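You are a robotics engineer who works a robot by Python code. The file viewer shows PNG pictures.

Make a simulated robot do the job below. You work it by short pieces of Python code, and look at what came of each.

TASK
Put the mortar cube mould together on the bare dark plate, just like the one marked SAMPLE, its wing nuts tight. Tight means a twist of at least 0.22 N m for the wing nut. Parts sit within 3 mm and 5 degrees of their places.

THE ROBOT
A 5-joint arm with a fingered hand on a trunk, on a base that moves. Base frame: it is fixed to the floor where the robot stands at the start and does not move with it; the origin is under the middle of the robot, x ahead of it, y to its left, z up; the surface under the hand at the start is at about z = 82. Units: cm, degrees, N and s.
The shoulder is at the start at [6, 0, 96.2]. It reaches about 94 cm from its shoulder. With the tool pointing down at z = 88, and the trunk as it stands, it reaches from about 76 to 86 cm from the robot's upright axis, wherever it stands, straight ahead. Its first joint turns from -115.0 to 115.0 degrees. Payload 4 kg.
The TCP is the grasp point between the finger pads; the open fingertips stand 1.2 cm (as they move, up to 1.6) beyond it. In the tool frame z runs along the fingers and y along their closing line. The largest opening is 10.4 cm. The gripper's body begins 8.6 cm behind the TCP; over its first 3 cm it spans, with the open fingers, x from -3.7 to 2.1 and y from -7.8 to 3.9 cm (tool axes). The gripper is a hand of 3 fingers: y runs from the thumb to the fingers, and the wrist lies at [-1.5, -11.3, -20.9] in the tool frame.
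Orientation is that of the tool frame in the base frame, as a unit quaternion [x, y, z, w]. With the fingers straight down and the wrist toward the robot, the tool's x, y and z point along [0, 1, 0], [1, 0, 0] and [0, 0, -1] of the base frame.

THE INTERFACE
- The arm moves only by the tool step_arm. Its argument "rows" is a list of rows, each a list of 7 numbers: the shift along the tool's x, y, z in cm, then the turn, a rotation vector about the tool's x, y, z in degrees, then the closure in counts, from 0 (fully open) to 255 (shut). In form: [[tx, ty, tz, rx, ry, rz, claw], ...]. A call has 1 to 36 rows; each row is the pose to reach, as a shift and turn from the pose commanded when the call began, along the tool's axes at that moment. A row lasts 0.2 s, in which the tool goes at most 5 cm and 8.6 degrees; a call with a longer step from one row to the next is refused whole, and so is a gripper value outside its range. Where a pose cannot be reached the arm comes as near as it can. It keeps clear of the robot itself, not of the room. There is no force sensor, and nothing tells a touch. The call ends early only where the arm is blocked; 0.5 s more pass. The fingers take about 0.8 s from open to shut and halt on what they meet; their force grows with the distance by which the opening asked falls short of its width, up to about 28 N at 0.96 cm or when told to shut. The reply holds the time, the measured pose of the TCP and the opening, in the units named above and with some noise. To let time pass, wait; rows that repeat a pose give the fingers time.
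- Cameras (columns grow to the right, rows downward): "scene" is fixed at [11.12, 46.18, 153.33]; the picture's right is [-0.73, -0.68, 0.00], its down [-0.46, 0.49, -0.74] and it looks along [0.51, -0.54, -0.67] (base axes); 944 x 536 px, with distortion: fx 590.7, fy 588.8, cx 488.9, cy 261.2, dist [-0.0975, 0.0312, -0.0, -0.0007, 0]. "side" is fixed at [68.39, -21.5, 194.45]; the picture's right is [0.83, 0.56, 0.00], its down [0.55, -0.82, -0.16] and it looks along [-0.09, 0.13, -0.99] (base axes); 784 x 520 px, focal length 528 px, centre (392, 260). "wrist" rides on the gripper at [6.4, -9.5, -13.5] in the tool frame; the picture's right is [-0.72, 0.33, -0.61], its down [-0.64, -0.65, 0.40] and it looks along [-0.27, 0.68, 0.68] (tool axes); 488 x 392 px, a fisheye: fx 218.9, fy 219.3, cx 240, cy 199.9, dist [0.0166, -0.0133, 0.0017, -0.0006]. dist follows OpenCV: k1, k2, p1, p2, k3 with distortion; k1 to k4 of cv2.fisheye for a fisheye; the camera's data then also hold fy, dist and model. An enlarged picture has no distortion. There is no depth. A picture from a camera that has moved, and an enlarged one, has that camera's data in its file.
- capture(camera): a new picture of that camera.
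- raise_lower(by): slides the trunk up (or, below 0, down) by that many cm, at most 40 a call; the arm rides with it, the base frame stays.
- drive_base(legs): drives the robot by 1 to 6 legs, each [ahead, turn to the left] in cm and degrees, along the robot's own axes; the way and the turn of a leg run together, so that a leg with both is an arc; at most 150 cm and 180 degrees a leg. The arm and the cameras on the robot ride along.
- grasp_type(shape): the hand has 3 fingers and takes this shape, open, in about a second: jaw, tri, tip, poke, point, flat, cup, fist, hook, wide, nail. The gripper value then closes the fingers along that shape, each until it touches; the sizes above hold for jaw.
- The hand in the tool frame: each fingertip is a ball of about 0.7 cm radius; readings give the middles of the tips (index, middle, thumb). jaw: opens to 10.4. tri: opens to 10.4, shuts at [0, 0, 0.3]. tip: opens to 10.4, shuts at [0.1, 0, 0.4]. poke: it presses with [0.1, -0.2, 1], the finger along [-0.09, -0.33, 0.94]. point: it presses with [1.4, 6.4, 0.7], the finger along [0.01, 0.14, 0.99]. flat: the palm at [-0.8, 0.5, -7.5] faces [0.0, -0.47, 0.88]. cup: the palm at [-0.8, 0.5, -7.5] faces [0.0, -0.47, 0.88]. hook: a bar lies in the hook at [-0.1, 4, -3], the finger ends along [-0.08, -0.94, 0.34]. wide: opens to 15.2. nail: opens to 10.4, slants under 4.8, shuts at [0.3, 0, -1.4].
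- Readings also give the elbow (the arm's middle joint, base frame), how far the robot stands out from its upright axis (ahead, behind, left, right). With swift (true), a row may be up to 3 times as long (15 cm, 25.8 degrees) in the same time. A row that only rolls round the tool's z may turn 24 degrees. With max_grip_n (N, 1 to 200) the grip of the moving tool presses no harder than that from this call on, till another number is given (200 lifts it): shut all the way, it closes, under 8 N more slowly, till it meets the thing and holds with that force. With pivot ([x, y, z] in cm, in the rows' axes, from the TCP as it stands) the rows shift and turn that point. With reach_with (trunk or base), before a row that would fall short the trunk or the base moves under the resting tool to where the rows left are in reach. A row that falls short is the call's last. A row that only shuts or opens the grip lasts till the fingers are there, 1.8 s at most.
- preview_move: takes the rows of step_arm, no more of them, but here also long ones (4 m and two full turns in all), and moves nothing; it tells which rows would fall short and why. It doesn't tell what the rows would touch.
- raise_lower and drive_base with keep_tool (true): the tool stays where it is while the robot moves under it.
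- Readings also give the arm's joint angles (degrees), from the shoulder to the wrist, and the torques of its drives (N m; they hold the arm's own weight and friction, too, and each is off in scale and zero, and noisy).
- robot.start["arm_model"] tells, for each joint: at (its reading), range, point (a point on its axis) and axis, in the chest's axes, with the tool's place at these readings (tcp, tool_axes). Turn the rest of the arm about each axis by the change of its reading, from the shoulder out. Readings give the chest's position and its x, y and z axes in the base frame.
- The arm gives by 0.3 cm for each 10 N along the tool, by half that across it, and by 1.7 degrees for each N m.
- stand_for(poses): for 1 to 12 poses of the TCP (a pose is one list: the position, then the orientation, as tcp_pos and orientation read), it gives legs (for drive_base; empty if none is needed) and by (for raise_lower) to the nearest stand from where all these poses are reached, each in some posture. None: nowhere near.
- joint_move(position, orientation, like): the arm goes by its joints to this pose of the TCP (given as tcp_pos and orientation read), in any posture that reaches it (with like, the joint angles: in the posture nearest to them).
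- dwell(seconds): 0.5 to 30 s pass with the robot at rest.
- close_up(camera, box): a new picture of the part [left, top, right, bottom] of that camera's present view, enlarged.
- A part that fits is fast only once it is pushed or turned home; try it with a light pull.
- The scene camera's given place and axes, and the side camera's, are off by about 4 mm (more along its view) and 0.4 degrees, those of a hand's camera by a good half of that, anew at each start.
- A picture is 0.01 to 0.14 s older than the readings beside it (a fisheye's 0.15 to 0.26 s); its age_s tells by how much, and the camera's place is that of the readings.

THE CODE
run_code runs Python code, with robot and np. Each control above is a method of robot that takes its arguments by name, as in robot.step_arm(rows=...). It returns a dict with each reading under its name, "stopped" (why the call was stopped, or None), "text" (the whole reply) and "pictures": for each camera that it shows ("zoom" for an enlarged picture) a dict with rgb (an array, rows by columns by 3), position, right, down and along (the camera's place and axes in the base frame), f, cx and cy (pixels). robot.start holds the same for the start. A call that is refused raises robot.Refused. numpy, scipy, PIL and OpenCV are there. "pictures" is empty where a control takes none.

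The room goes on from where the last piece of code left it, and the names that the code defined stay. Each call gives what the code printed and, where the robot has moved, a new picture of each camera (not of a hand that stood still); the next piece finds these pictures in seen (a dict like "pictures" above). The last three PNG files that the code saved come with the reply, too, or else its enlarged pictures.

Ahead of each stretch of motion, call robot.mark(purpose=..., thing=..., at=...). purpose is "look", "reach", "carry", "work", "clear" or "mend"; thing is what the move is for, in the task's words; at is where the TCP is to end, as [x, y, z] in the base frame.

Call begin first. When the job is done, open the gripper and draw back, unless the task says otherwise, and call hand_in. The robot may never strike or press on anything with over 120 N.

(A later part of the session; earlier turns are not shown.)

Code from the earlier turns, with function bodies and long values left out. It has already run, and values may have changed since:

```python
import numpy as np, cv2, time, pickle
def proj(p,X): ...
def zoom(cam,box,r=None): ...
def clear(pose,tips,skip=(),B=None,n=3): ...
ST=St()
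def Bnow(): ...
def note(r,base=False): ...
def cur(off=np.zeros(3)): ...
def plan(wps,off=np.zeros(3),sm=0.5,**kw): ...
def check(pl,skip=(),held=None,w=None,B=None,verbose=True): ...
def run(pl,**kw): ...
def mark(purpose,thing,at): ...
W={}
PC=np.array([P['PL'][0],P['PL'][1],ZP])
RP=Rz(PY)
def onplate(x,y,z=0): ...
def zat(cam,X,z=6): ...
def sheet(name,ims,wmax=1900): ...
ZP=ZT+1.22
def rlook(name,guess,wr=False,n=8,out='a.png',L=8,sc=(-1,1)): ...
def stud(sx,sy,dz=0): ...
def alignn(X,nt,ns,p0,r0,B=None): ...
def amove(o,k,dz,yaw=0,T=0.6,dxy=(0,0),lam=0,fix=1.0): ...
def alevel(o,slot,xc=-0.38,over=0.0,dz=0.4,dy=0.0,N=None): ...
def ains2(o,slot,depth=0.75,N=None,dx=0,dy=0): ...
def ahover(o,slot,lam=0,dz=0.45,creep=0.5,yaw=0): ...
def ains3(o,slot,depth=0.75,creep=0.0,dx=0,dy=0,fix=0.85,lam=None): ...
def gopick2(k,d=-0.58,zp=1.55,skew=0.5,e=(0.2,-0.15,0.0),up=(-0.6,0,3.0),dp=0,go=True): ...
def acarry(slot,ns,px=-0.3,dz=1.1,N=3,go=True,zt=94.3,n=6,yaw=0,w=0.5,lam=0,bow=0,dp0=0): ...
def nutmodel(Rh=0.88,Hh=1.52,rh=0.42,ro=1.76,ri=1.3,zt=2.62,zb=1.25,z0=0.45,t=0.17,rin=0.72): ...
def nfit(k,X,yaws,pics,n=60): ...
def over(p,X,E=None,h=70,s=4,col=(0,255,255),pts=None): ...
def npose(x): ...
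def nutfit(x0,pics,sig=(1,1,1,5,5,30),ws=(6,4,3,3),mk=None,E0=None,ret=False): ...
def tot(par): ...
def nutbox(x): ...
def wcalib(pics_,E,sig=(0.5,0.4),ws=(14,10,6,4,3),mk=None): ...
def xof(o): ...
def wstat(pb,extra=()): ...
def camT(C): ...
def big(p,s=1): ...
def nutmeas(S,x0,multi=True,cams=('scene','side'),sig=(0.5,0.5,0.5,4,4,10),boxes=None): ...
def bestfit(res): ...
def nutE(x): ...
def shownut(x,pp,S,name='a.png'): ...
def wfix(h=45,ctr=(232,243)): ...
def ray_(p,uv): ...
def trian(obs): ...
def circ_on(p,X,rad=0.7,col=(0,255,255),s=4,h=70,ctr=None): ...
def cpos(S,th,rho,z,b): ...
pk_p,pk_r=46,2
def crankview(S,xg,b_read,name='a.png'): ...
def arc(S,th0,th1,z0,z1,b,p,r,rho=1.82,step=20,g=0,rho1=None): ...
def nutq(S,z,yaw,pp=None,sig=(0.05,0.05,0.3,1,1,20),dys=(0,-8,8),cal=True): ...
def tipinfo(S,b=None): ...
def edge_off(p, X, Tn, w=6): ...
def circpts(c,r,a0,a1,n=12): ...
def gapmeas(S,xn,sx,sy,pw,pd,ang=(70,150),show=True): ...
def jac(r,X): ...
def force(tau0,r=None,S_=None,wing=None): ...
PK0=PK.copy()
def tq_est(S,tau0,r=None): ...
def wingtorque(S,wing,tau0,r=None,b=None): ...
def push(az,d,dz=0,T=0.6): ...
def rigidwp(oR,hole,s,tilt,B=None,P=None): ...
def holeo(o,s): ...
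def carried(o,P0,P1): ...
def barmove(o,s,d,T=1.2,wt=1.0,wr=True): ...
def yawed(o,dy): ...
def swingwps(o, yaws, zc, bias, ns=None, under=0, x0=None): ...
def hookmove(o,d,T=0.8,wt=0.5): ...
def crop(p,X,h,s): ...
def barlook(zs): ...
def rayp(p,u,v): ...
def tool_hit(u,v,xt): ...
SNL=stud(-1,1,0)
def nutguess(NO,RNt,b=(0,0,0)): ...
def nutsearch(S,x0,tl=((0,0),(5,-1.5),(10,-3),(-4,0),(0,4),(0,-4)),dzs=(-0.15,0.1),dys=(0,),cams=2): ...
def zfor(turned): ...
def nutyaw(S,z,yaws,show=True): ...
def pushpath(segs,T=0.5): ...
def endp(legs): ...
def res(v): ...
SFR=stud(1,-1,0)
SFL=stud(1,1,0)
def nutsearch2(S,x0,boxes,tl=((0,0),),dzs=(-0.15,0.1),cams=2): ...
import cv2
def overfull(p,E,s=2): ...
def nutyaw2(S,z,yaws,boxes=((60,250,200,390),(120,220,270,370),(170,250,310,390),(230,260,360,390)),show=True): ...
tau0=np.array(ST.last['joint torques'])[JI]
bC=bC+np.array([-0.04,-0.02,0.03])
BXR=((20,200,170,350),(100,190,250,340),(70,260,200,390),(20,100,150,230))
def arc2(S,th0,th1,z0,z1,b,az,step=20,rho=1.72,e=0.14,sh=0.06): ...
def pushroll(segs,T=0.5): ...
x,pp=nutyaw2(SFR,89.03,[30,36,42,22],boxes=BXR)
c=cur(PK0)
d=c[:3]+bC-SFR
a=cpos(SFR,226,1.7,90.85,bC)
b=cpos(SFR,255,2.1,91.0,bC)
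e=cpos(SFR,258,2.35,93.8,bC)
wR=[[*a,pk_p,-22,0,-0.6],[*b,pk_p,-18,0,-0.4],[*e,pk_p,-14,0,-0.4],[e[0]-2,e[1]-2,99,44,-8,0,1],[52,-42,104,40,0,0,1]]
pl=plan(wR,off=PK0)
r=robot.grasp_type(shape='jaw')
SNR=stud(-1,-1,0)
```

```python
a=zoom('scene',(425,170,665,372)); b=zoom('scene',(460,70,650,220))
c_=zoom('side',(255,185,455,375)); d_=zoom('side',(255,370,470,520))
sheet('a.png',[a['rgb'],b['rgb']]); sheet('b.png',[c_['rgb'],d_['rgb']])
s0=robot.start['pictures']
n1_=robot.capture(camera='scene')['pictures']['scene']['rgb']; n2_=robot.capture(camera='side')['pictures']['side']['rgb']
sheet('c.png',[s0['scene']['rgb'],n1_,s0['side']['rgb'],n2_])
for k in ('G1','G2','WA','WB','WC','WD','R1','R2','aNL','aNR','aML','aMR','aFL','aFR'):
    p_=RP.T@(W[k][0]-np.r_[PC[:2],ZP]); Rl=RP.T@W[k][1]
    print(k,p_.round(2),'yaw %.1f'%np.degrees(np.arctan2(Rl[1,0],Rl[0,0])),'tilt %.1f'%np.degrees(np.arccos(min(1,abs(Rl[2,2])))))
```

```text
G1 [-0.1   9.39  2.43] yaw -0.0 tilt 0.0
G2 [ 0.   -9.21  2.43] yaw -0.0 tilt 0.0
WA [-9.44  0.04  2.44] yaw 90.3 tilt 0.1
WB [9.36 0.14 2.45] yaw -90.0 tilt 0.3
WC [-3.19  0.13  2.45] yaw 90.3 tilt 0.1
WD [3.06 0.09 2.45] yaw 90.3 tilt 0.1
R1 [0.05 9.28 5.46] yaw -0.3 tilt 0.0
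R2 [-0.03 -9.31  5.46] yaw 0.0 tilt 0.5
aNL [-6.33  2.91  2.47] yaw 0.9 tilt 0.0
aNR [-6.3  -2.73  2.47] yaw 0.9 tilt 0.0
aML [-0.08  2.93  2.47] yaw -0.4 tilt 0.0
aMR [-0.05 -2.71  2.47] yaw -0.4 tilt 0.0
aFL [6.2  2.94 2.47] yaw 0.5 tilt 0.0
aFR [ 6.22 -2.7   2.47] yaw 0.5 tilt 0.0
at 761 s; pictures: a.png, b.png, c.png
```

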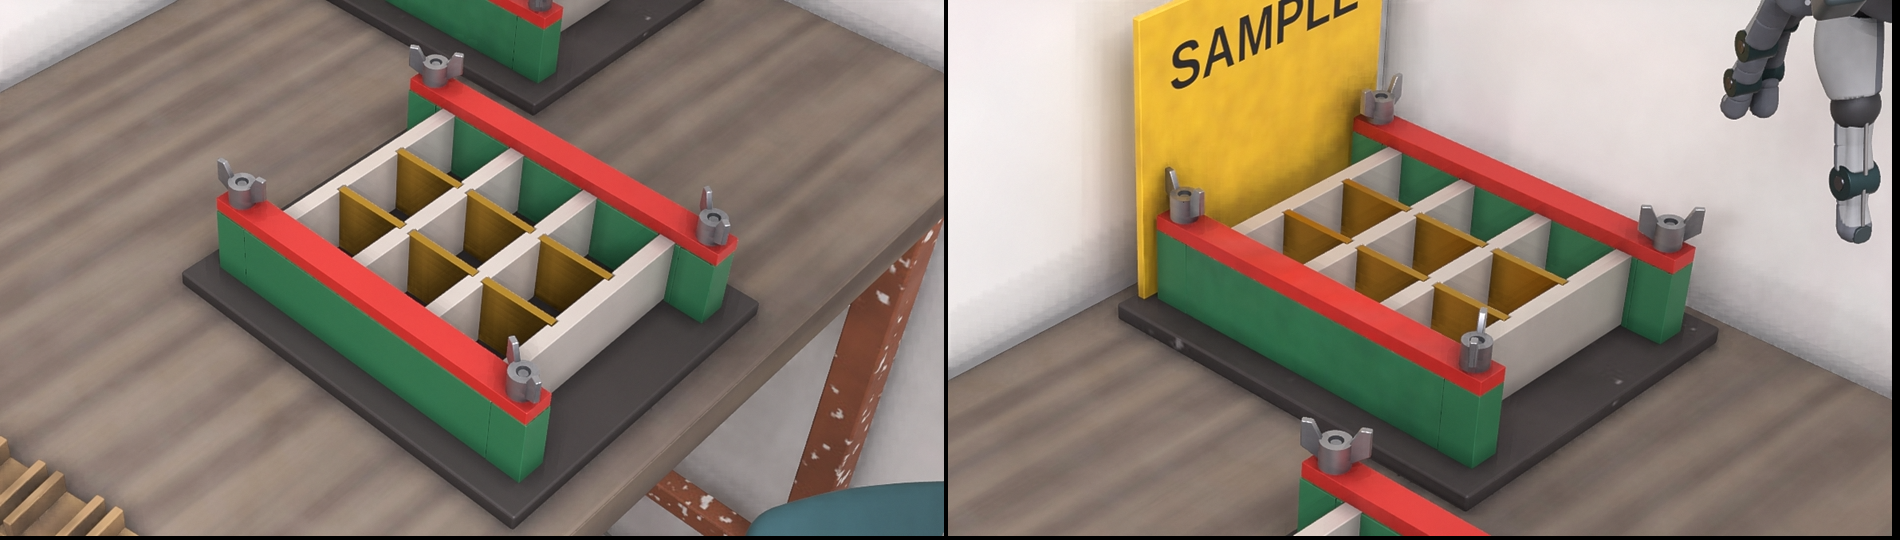

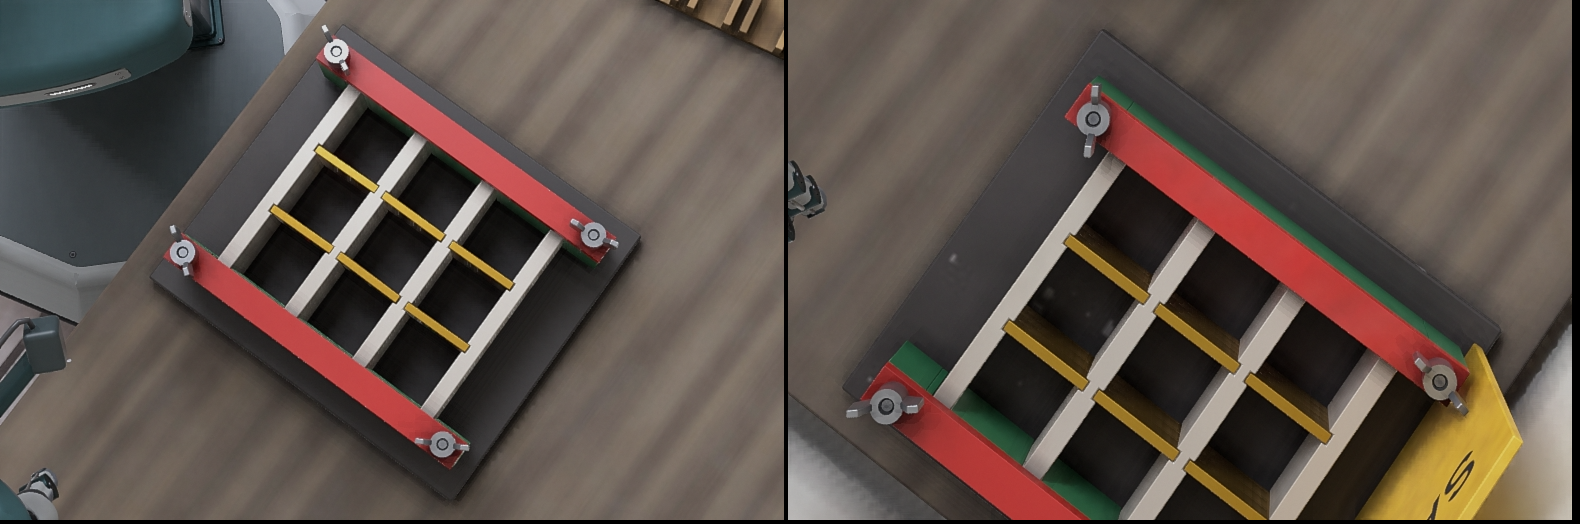

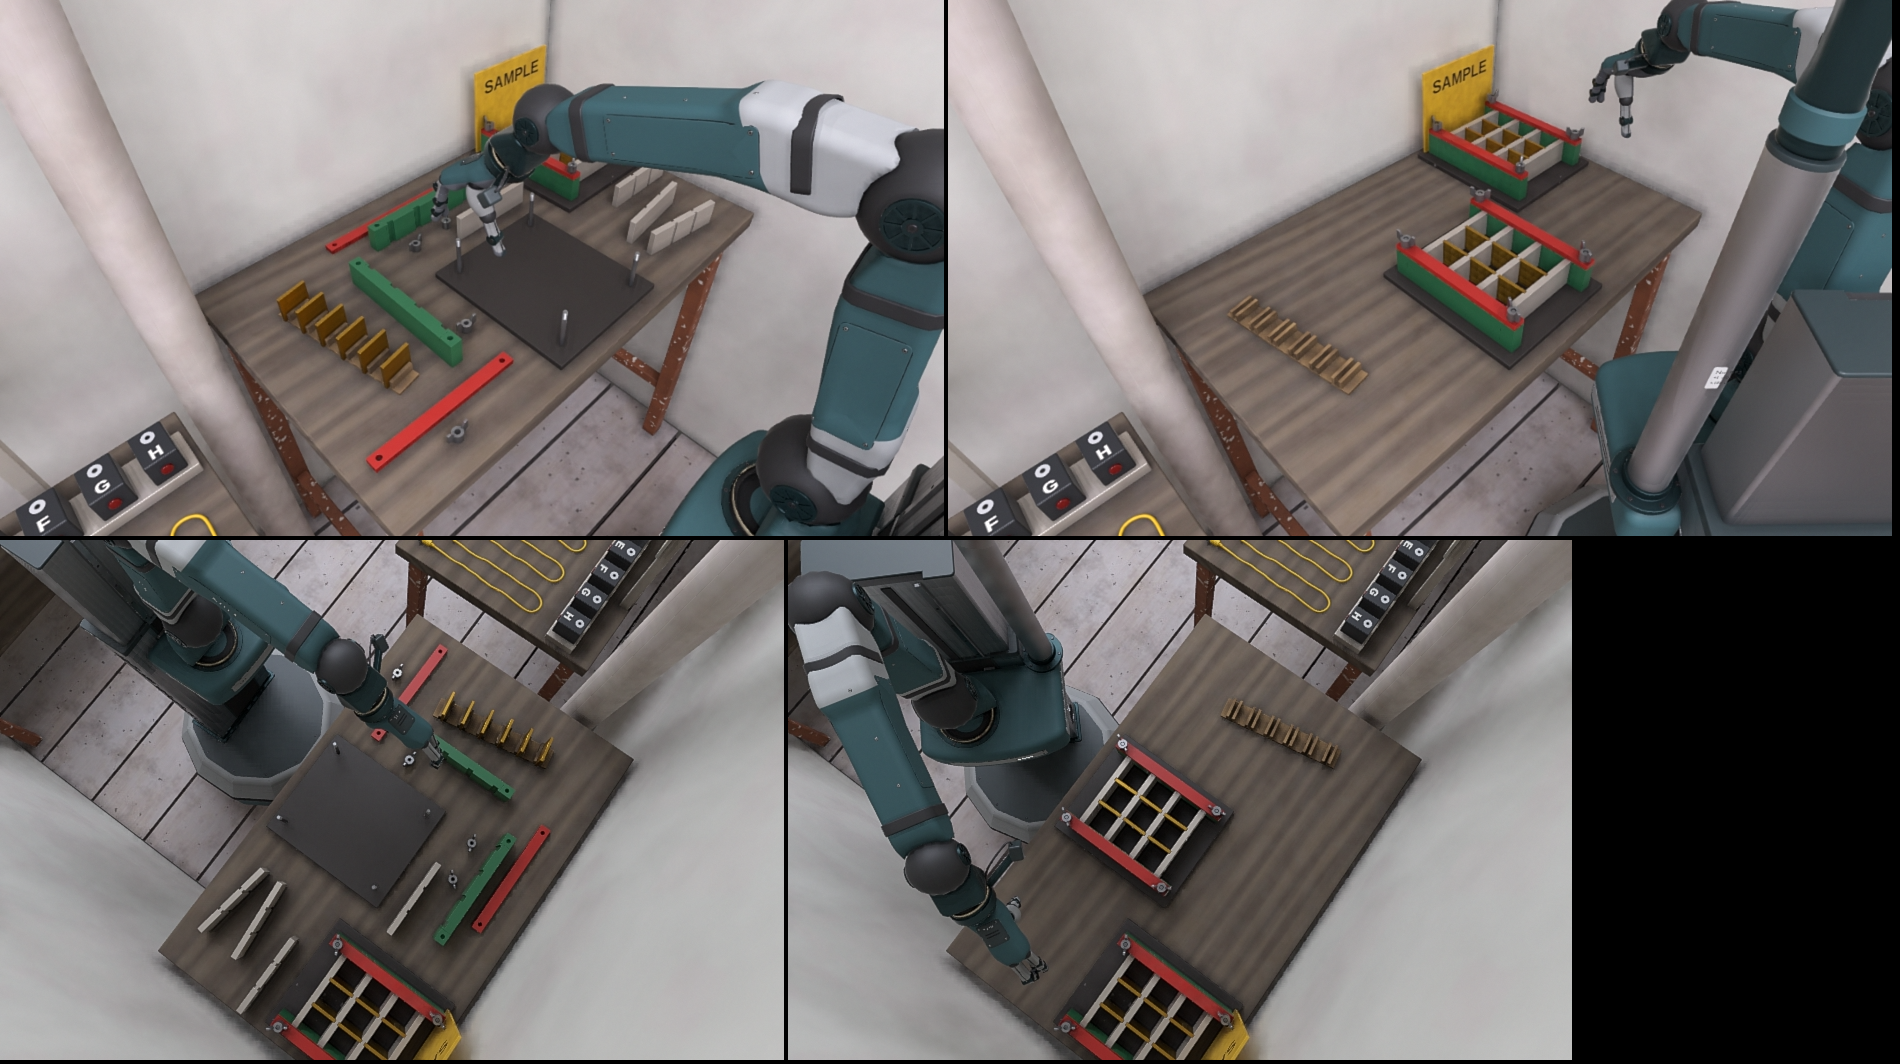

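```python
for k,kind in (('G1','G'),('G2','G'),('R1','R'),('R2','R'),('WA','W'),('WC','W'),('WD','W'),('WB','W'),('aNL','A'),('aNR','A'),('aML','A'),('aMR','A'),('aFL','A'),('aFR','A')):
    old=W.pop(k)
    try:
        print(k,end=' ')
        o_=rlook(kind,[(old[0],old[1])],wr=False,out='b.png')
    except Exception as e: print('fit failed',e)
    W[k]=old
```

```text
G1 G c [54.354 -5.231 85.536] plate [-0.034  9.311  2.466] ypr [-0.131  0.076  1.202] moved [ 0.104 -0.14  -0.195  0.089 -0.118  0.09 ] sd [0.009 0.004 0.006 0.059 0.064 0.032] fit 320 0.98 12 1.0 wcam [-0.226  0.241  0.299  0.256  0.336  0.421]
G2 G c [ 53.429 -23.319  85.649] plate [-0.217 -8.8    2.579] ypr [-0.034  0.008  7.055] moved [-0.003 -0.     0.    -0.008 -0.002  0.001] sd [0.013 0.005 0.007 0.096 0.053 0.039] fit 241 0.9 12 1.0 wcam [-0.226  0.241  0.299  0.256  0.336  0.421]
R1 R c [54.429 -5.276 88.523] plate [0.043 9.269 5.453] ypr [-0.2   -0.009 -0.671] moved [ 0.021 -0.001  0.     0.057 -0.005  0.002] sd [1.    0.045 0.004 0.188 0.045 0.026] fit 534 1.0 12 1.0 wcam [-0.226  0.241  0.299  0.256  0.336  0.421]
R2 R c [ 53.607 -23.837  88.52 ] plate [-0.019 -9.31   5.45 ] ypr [ 0.078 -0.141 -0.637] moved [ 0.001 -0.    -0.    -0.01  -0.006  0.006] sd [0.013 0.005 0.005 0.153 0.045 0.041] fit 564 0.98 12 1.0 wcam [-0.226  0.241  0.299  0.256  0.336  0.421]
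WA W c [ 44.601 -13.878  85.52 ] plate [-9.425  0.272  2.45 ] ypr [90.376 -0.061 -0.104] moved [-0.     0.001  0.     0.001 -0.001 -0.   ] sd [0.003 0.022 0.007 0.093 0.055 0.034] fit 296 1.0 12 1.0 wcam [-0.226  0.241  0.299  0.256  0.336  0.421]
WC W c [ 50.84  -14.047  85.517] plate [-3.184  0.358  2.447] ypr [90.318 -0.031 -0.179] moved [-0.     0.021  0.001  0.006  0.016 -0.023] sd [0.003 0.014 0.007 0.08  0.073 0.034] fit 320 0.99 12 1.0 wcam [-0.226  0.241  0.299  0.256  0.336  0.421]
WD W c [ 57.099 -14.322  85.523] plate [3.081 0.34  2.453] ypr [90.422 -0.017 -0.185] moved [-0.001  0.015  0.002  0.007  0.017 -0.019] sd [0.003 0.011 0.007 0.077 0.071 0.034] fit 324 0.99 12 1.0 wcam [-0.226  0.241  0.299  0.256  0.336  0.421]
WB W c [ 63.412 -14.605  85.531] plate [9.4   0.316 2.461] ypr [-89.973  -0.049   1.357] moved [ 0.043 -0.02   0.001 -0.12  -1.019 -0.061] sd [0.012 0.016 0.006 0.075 0.293 0.044] fit 279 0.99 12 1.0 wcam [-0.226  0.241  0.299  0.256  0.336  0.421]
aNL A c [ 47.858 -11.403  85.517] plate [-6.272  2.878  2.447] ypr [1.037 0.289 0.042] moved [-0.001 -0.001  0.003 -0.045 -0.042 -0.029] sd [0.027 0.005 0.008 0.108 0.331 0.201] fit 178 0.97 12 1.0 wcam [-0.226  0.241  0.299  0.256  0.336  0.421]
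aNR A c [ 47.443 -16.979  85.524] plate [-6.458 -2.71   2.454] ypr [ 0.601  0.849 -0.047] moved [-0.003  0.    -0.     0.016 -0.07   0.059] sd [0.013 0.009 0.008 0.165 0.304 0.205] fit 179 0.95 12 1.0 wcam [-0.226  0.241  0.299  0.256  0.336  0.421]
aML A c [ 53.897 -11.595  85.533] plate [-0.23   2.934  2.463] ypr [-0.496  0.722  0.164] moved [ 0.012  0.002  0.009  0.007  0.265 -0.224] sd [0.01  0.006 0.008 0.124 0.174 0.15 ] fit 209 0.93 12 1.0 wcam [-0.226  0.241  0.299  0.256  0.336  0.421]
aMR A c [ 53.705 -17.222  85.527] plate [-0.192 -2.697  2.457] ypr [-0.933  0.629 -0.057] moved [-0.001  0.001  0.     0.01  -0.011 -0.006] sd [0.009 0.009 0.008 0.17  0.17  0.166] fit 184 0.95 12 1.0 wcam [-0.226  0.241  0.299  0.256  0.336  0.421]
aFL A c [ 60.192 -11.849  85.519] plate [6.07  2.938 2.449] ypr [0.856 0.334 0.105] moved [-0.002 -0.     0.002 -0.011 -0.051 -0.03 ] sd [0.009 0.004 0.008 0.094 0.168 0.128] fit 208 0.92 12 1.0 wcam [-0.226  0.241  0.299  0.256  0.336  0.421]
aFR A c [ 59.972 -17.482  85.519] plate [ 6.081 -2.699  2.449] ypr [ 0.426  0.661 -0.058] moved [ 0.    -0.     0.001 -0.004 -0.005  0.006] sd [0.011 0.01  0.008 0.212 0.177 0.16 ] fit 177 0.95 12 1.0 wcam [-0.226  0.241  0.299  0.256  0.336  0.421]
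at 761 s; pictures: b.png
```

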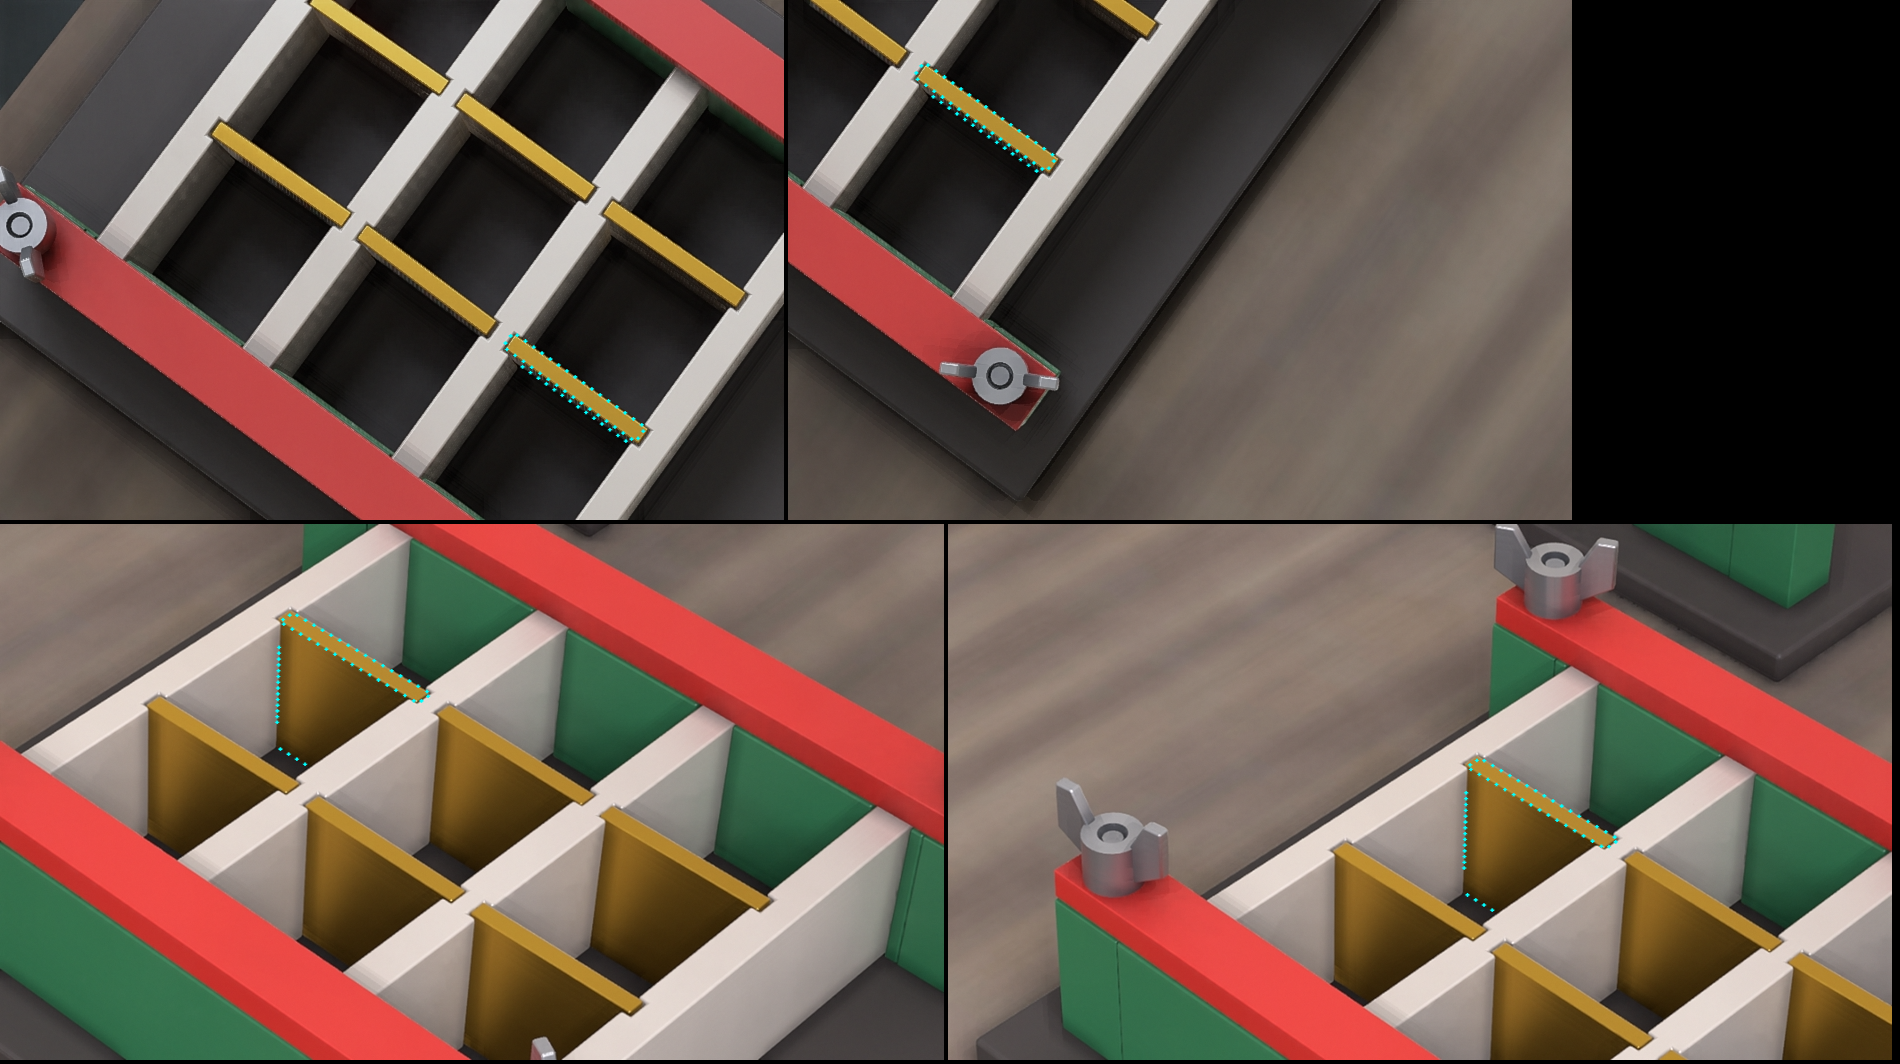

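```python
from scipy import ndimage
def rect_view(cam,c0,half,z,res=0.01,frame=None):
    # top-down resample of plane z around plate point c0
    X=onplate(c0[0],c0[1],z-ZP) if frame is None else frame(c0[0],c0[1],z)
    p=zat(cam,X)
    xs=np.arange(-half[0],half[0],res)+c0[0]; ys=np.arange(-half[1],half[1],res)+c0[1]
    gx,gy=np.meshgrid(xs,ys[::-1])
    if frame is None:
        P_=np.stack([gx.ravel(),gy.ravel(),0*gx.ravel()],1)@RP.T+np.r_[PC[:2],z]
    else: P_=frame(gx.ravel(),gy.ravel(),z)
    uv=proj(p,P_).astype(np.float32)
    im=cv2.remap(p['rgb'],uv[:,0].reshape(gx.shape),uv[:,1].reshape(gx.shape),cv2.INTER_CUBIC)
    return im,xs,ys[::-1]
ztop=ZP+4.92
ims=[]
for k,(cx,cy) in {'aNL':(-6.27,2.82),'aML':(0,2.82),'aFL':(6.27,2.82),'aNR':(-6.27,-2.82),'aMR':(0,-2.82),'aFR':(6.27,-2.82)}.items():
    im,xs,ys=rect_view('side',(cx,cy),(4.0,1.0),ztop)
    f=im.astype(float); m=(f[...,0]>140)&(f[...,0]-f[...,2]>70)
    lab,n=ndimage.label(m); l=lab[len(ys)//2-10:len(ys)//2+10,len(xs)//2].max() or np.bincount(lab.ravel())[1:].argmax()+1
    mm=lab==l; iy,ix=np.nonzero(mm)
    rows=[i for i in range(len(ys)) if mm[i].sum()>400]
    x0=np.median([xs[mm[i]].min() for i in rows]); x1=np.median([xs[mm[i]].max() for i in rows])
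    print(k,'x %.2f..%.2f centre %.3f len %.2f | y centre %.3f thick %.2f'%(x0,x1,(x0+x1)/2,x1-x0,ys[iy].mean(),mm.sum()*1e-4/(x1-x0)))
    im=im.copy(); im[len(ys)//2,::8]=(255,0,0); im[::8,len(xs)//2]=(255,0,0)
    ims.append(im)
from PIL import Image
Image.fromarray(np.vstack([np.hstack([ims[i],ims[i+3]]) for i in range(3)])).save('a.png')
im,xs,ys=rect_view('side',(0,0),(4.5,4.5),ztop)
```

```text
aNL x -9.01..-3.55 centre -6.280 len 5.46 | y centre 2.876 thick 0.55
aML x -2.83..2.63 centre -0.100 len 5.46 | y centre 2.925 thick 0.55
aFL x 3.43..8.89 centre 6.160 len 5.46 | y centre 2.938 thick 0.56
aNR x -8.99..-3.53 centre -6.260 len 5.46 | y centre -2.707 thick 0.55
aMR x -2.82..2.64 centre -0.090 len 5.46 | y centre -2.696 thick 0.55
aFR x 3.47..8.93 centre 6.200 len 5.46 | y centre -2.695 thick 0.56
at 761 s; pictures: a.png
```

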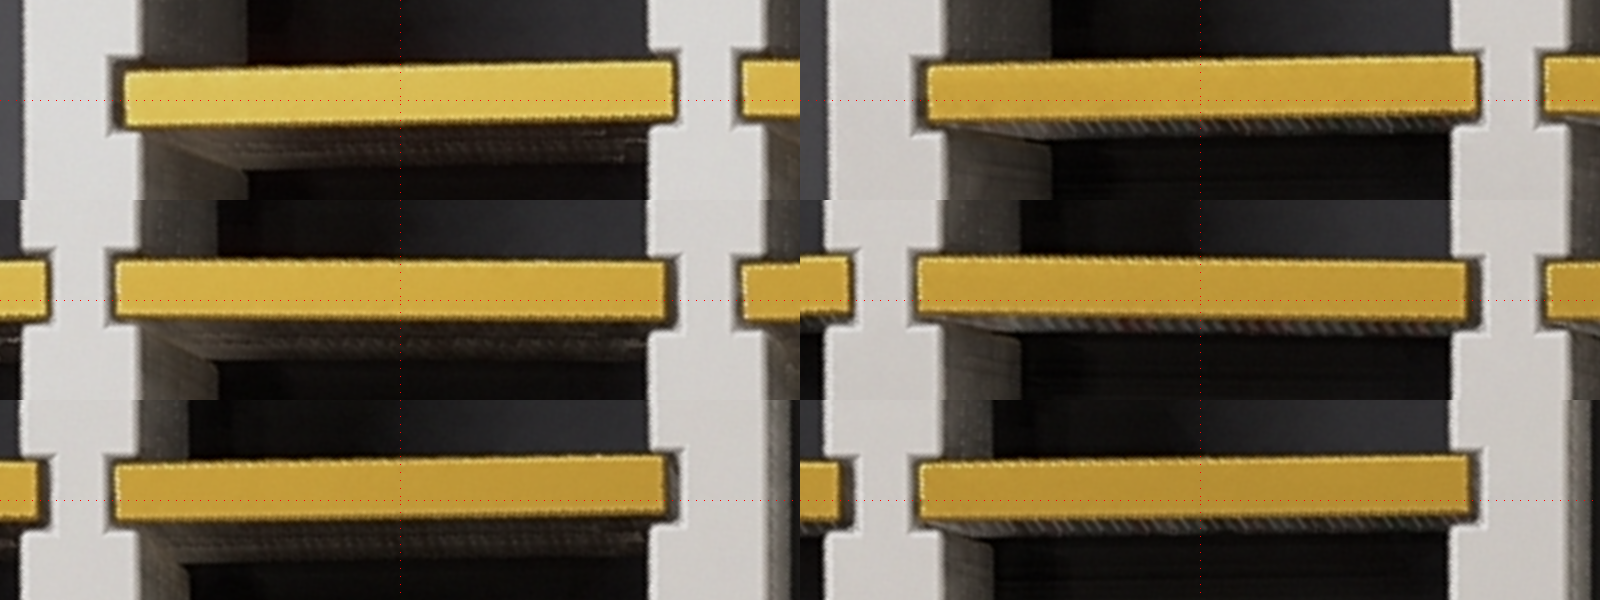

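Request:
hand_in()

```text
Handed in.
```

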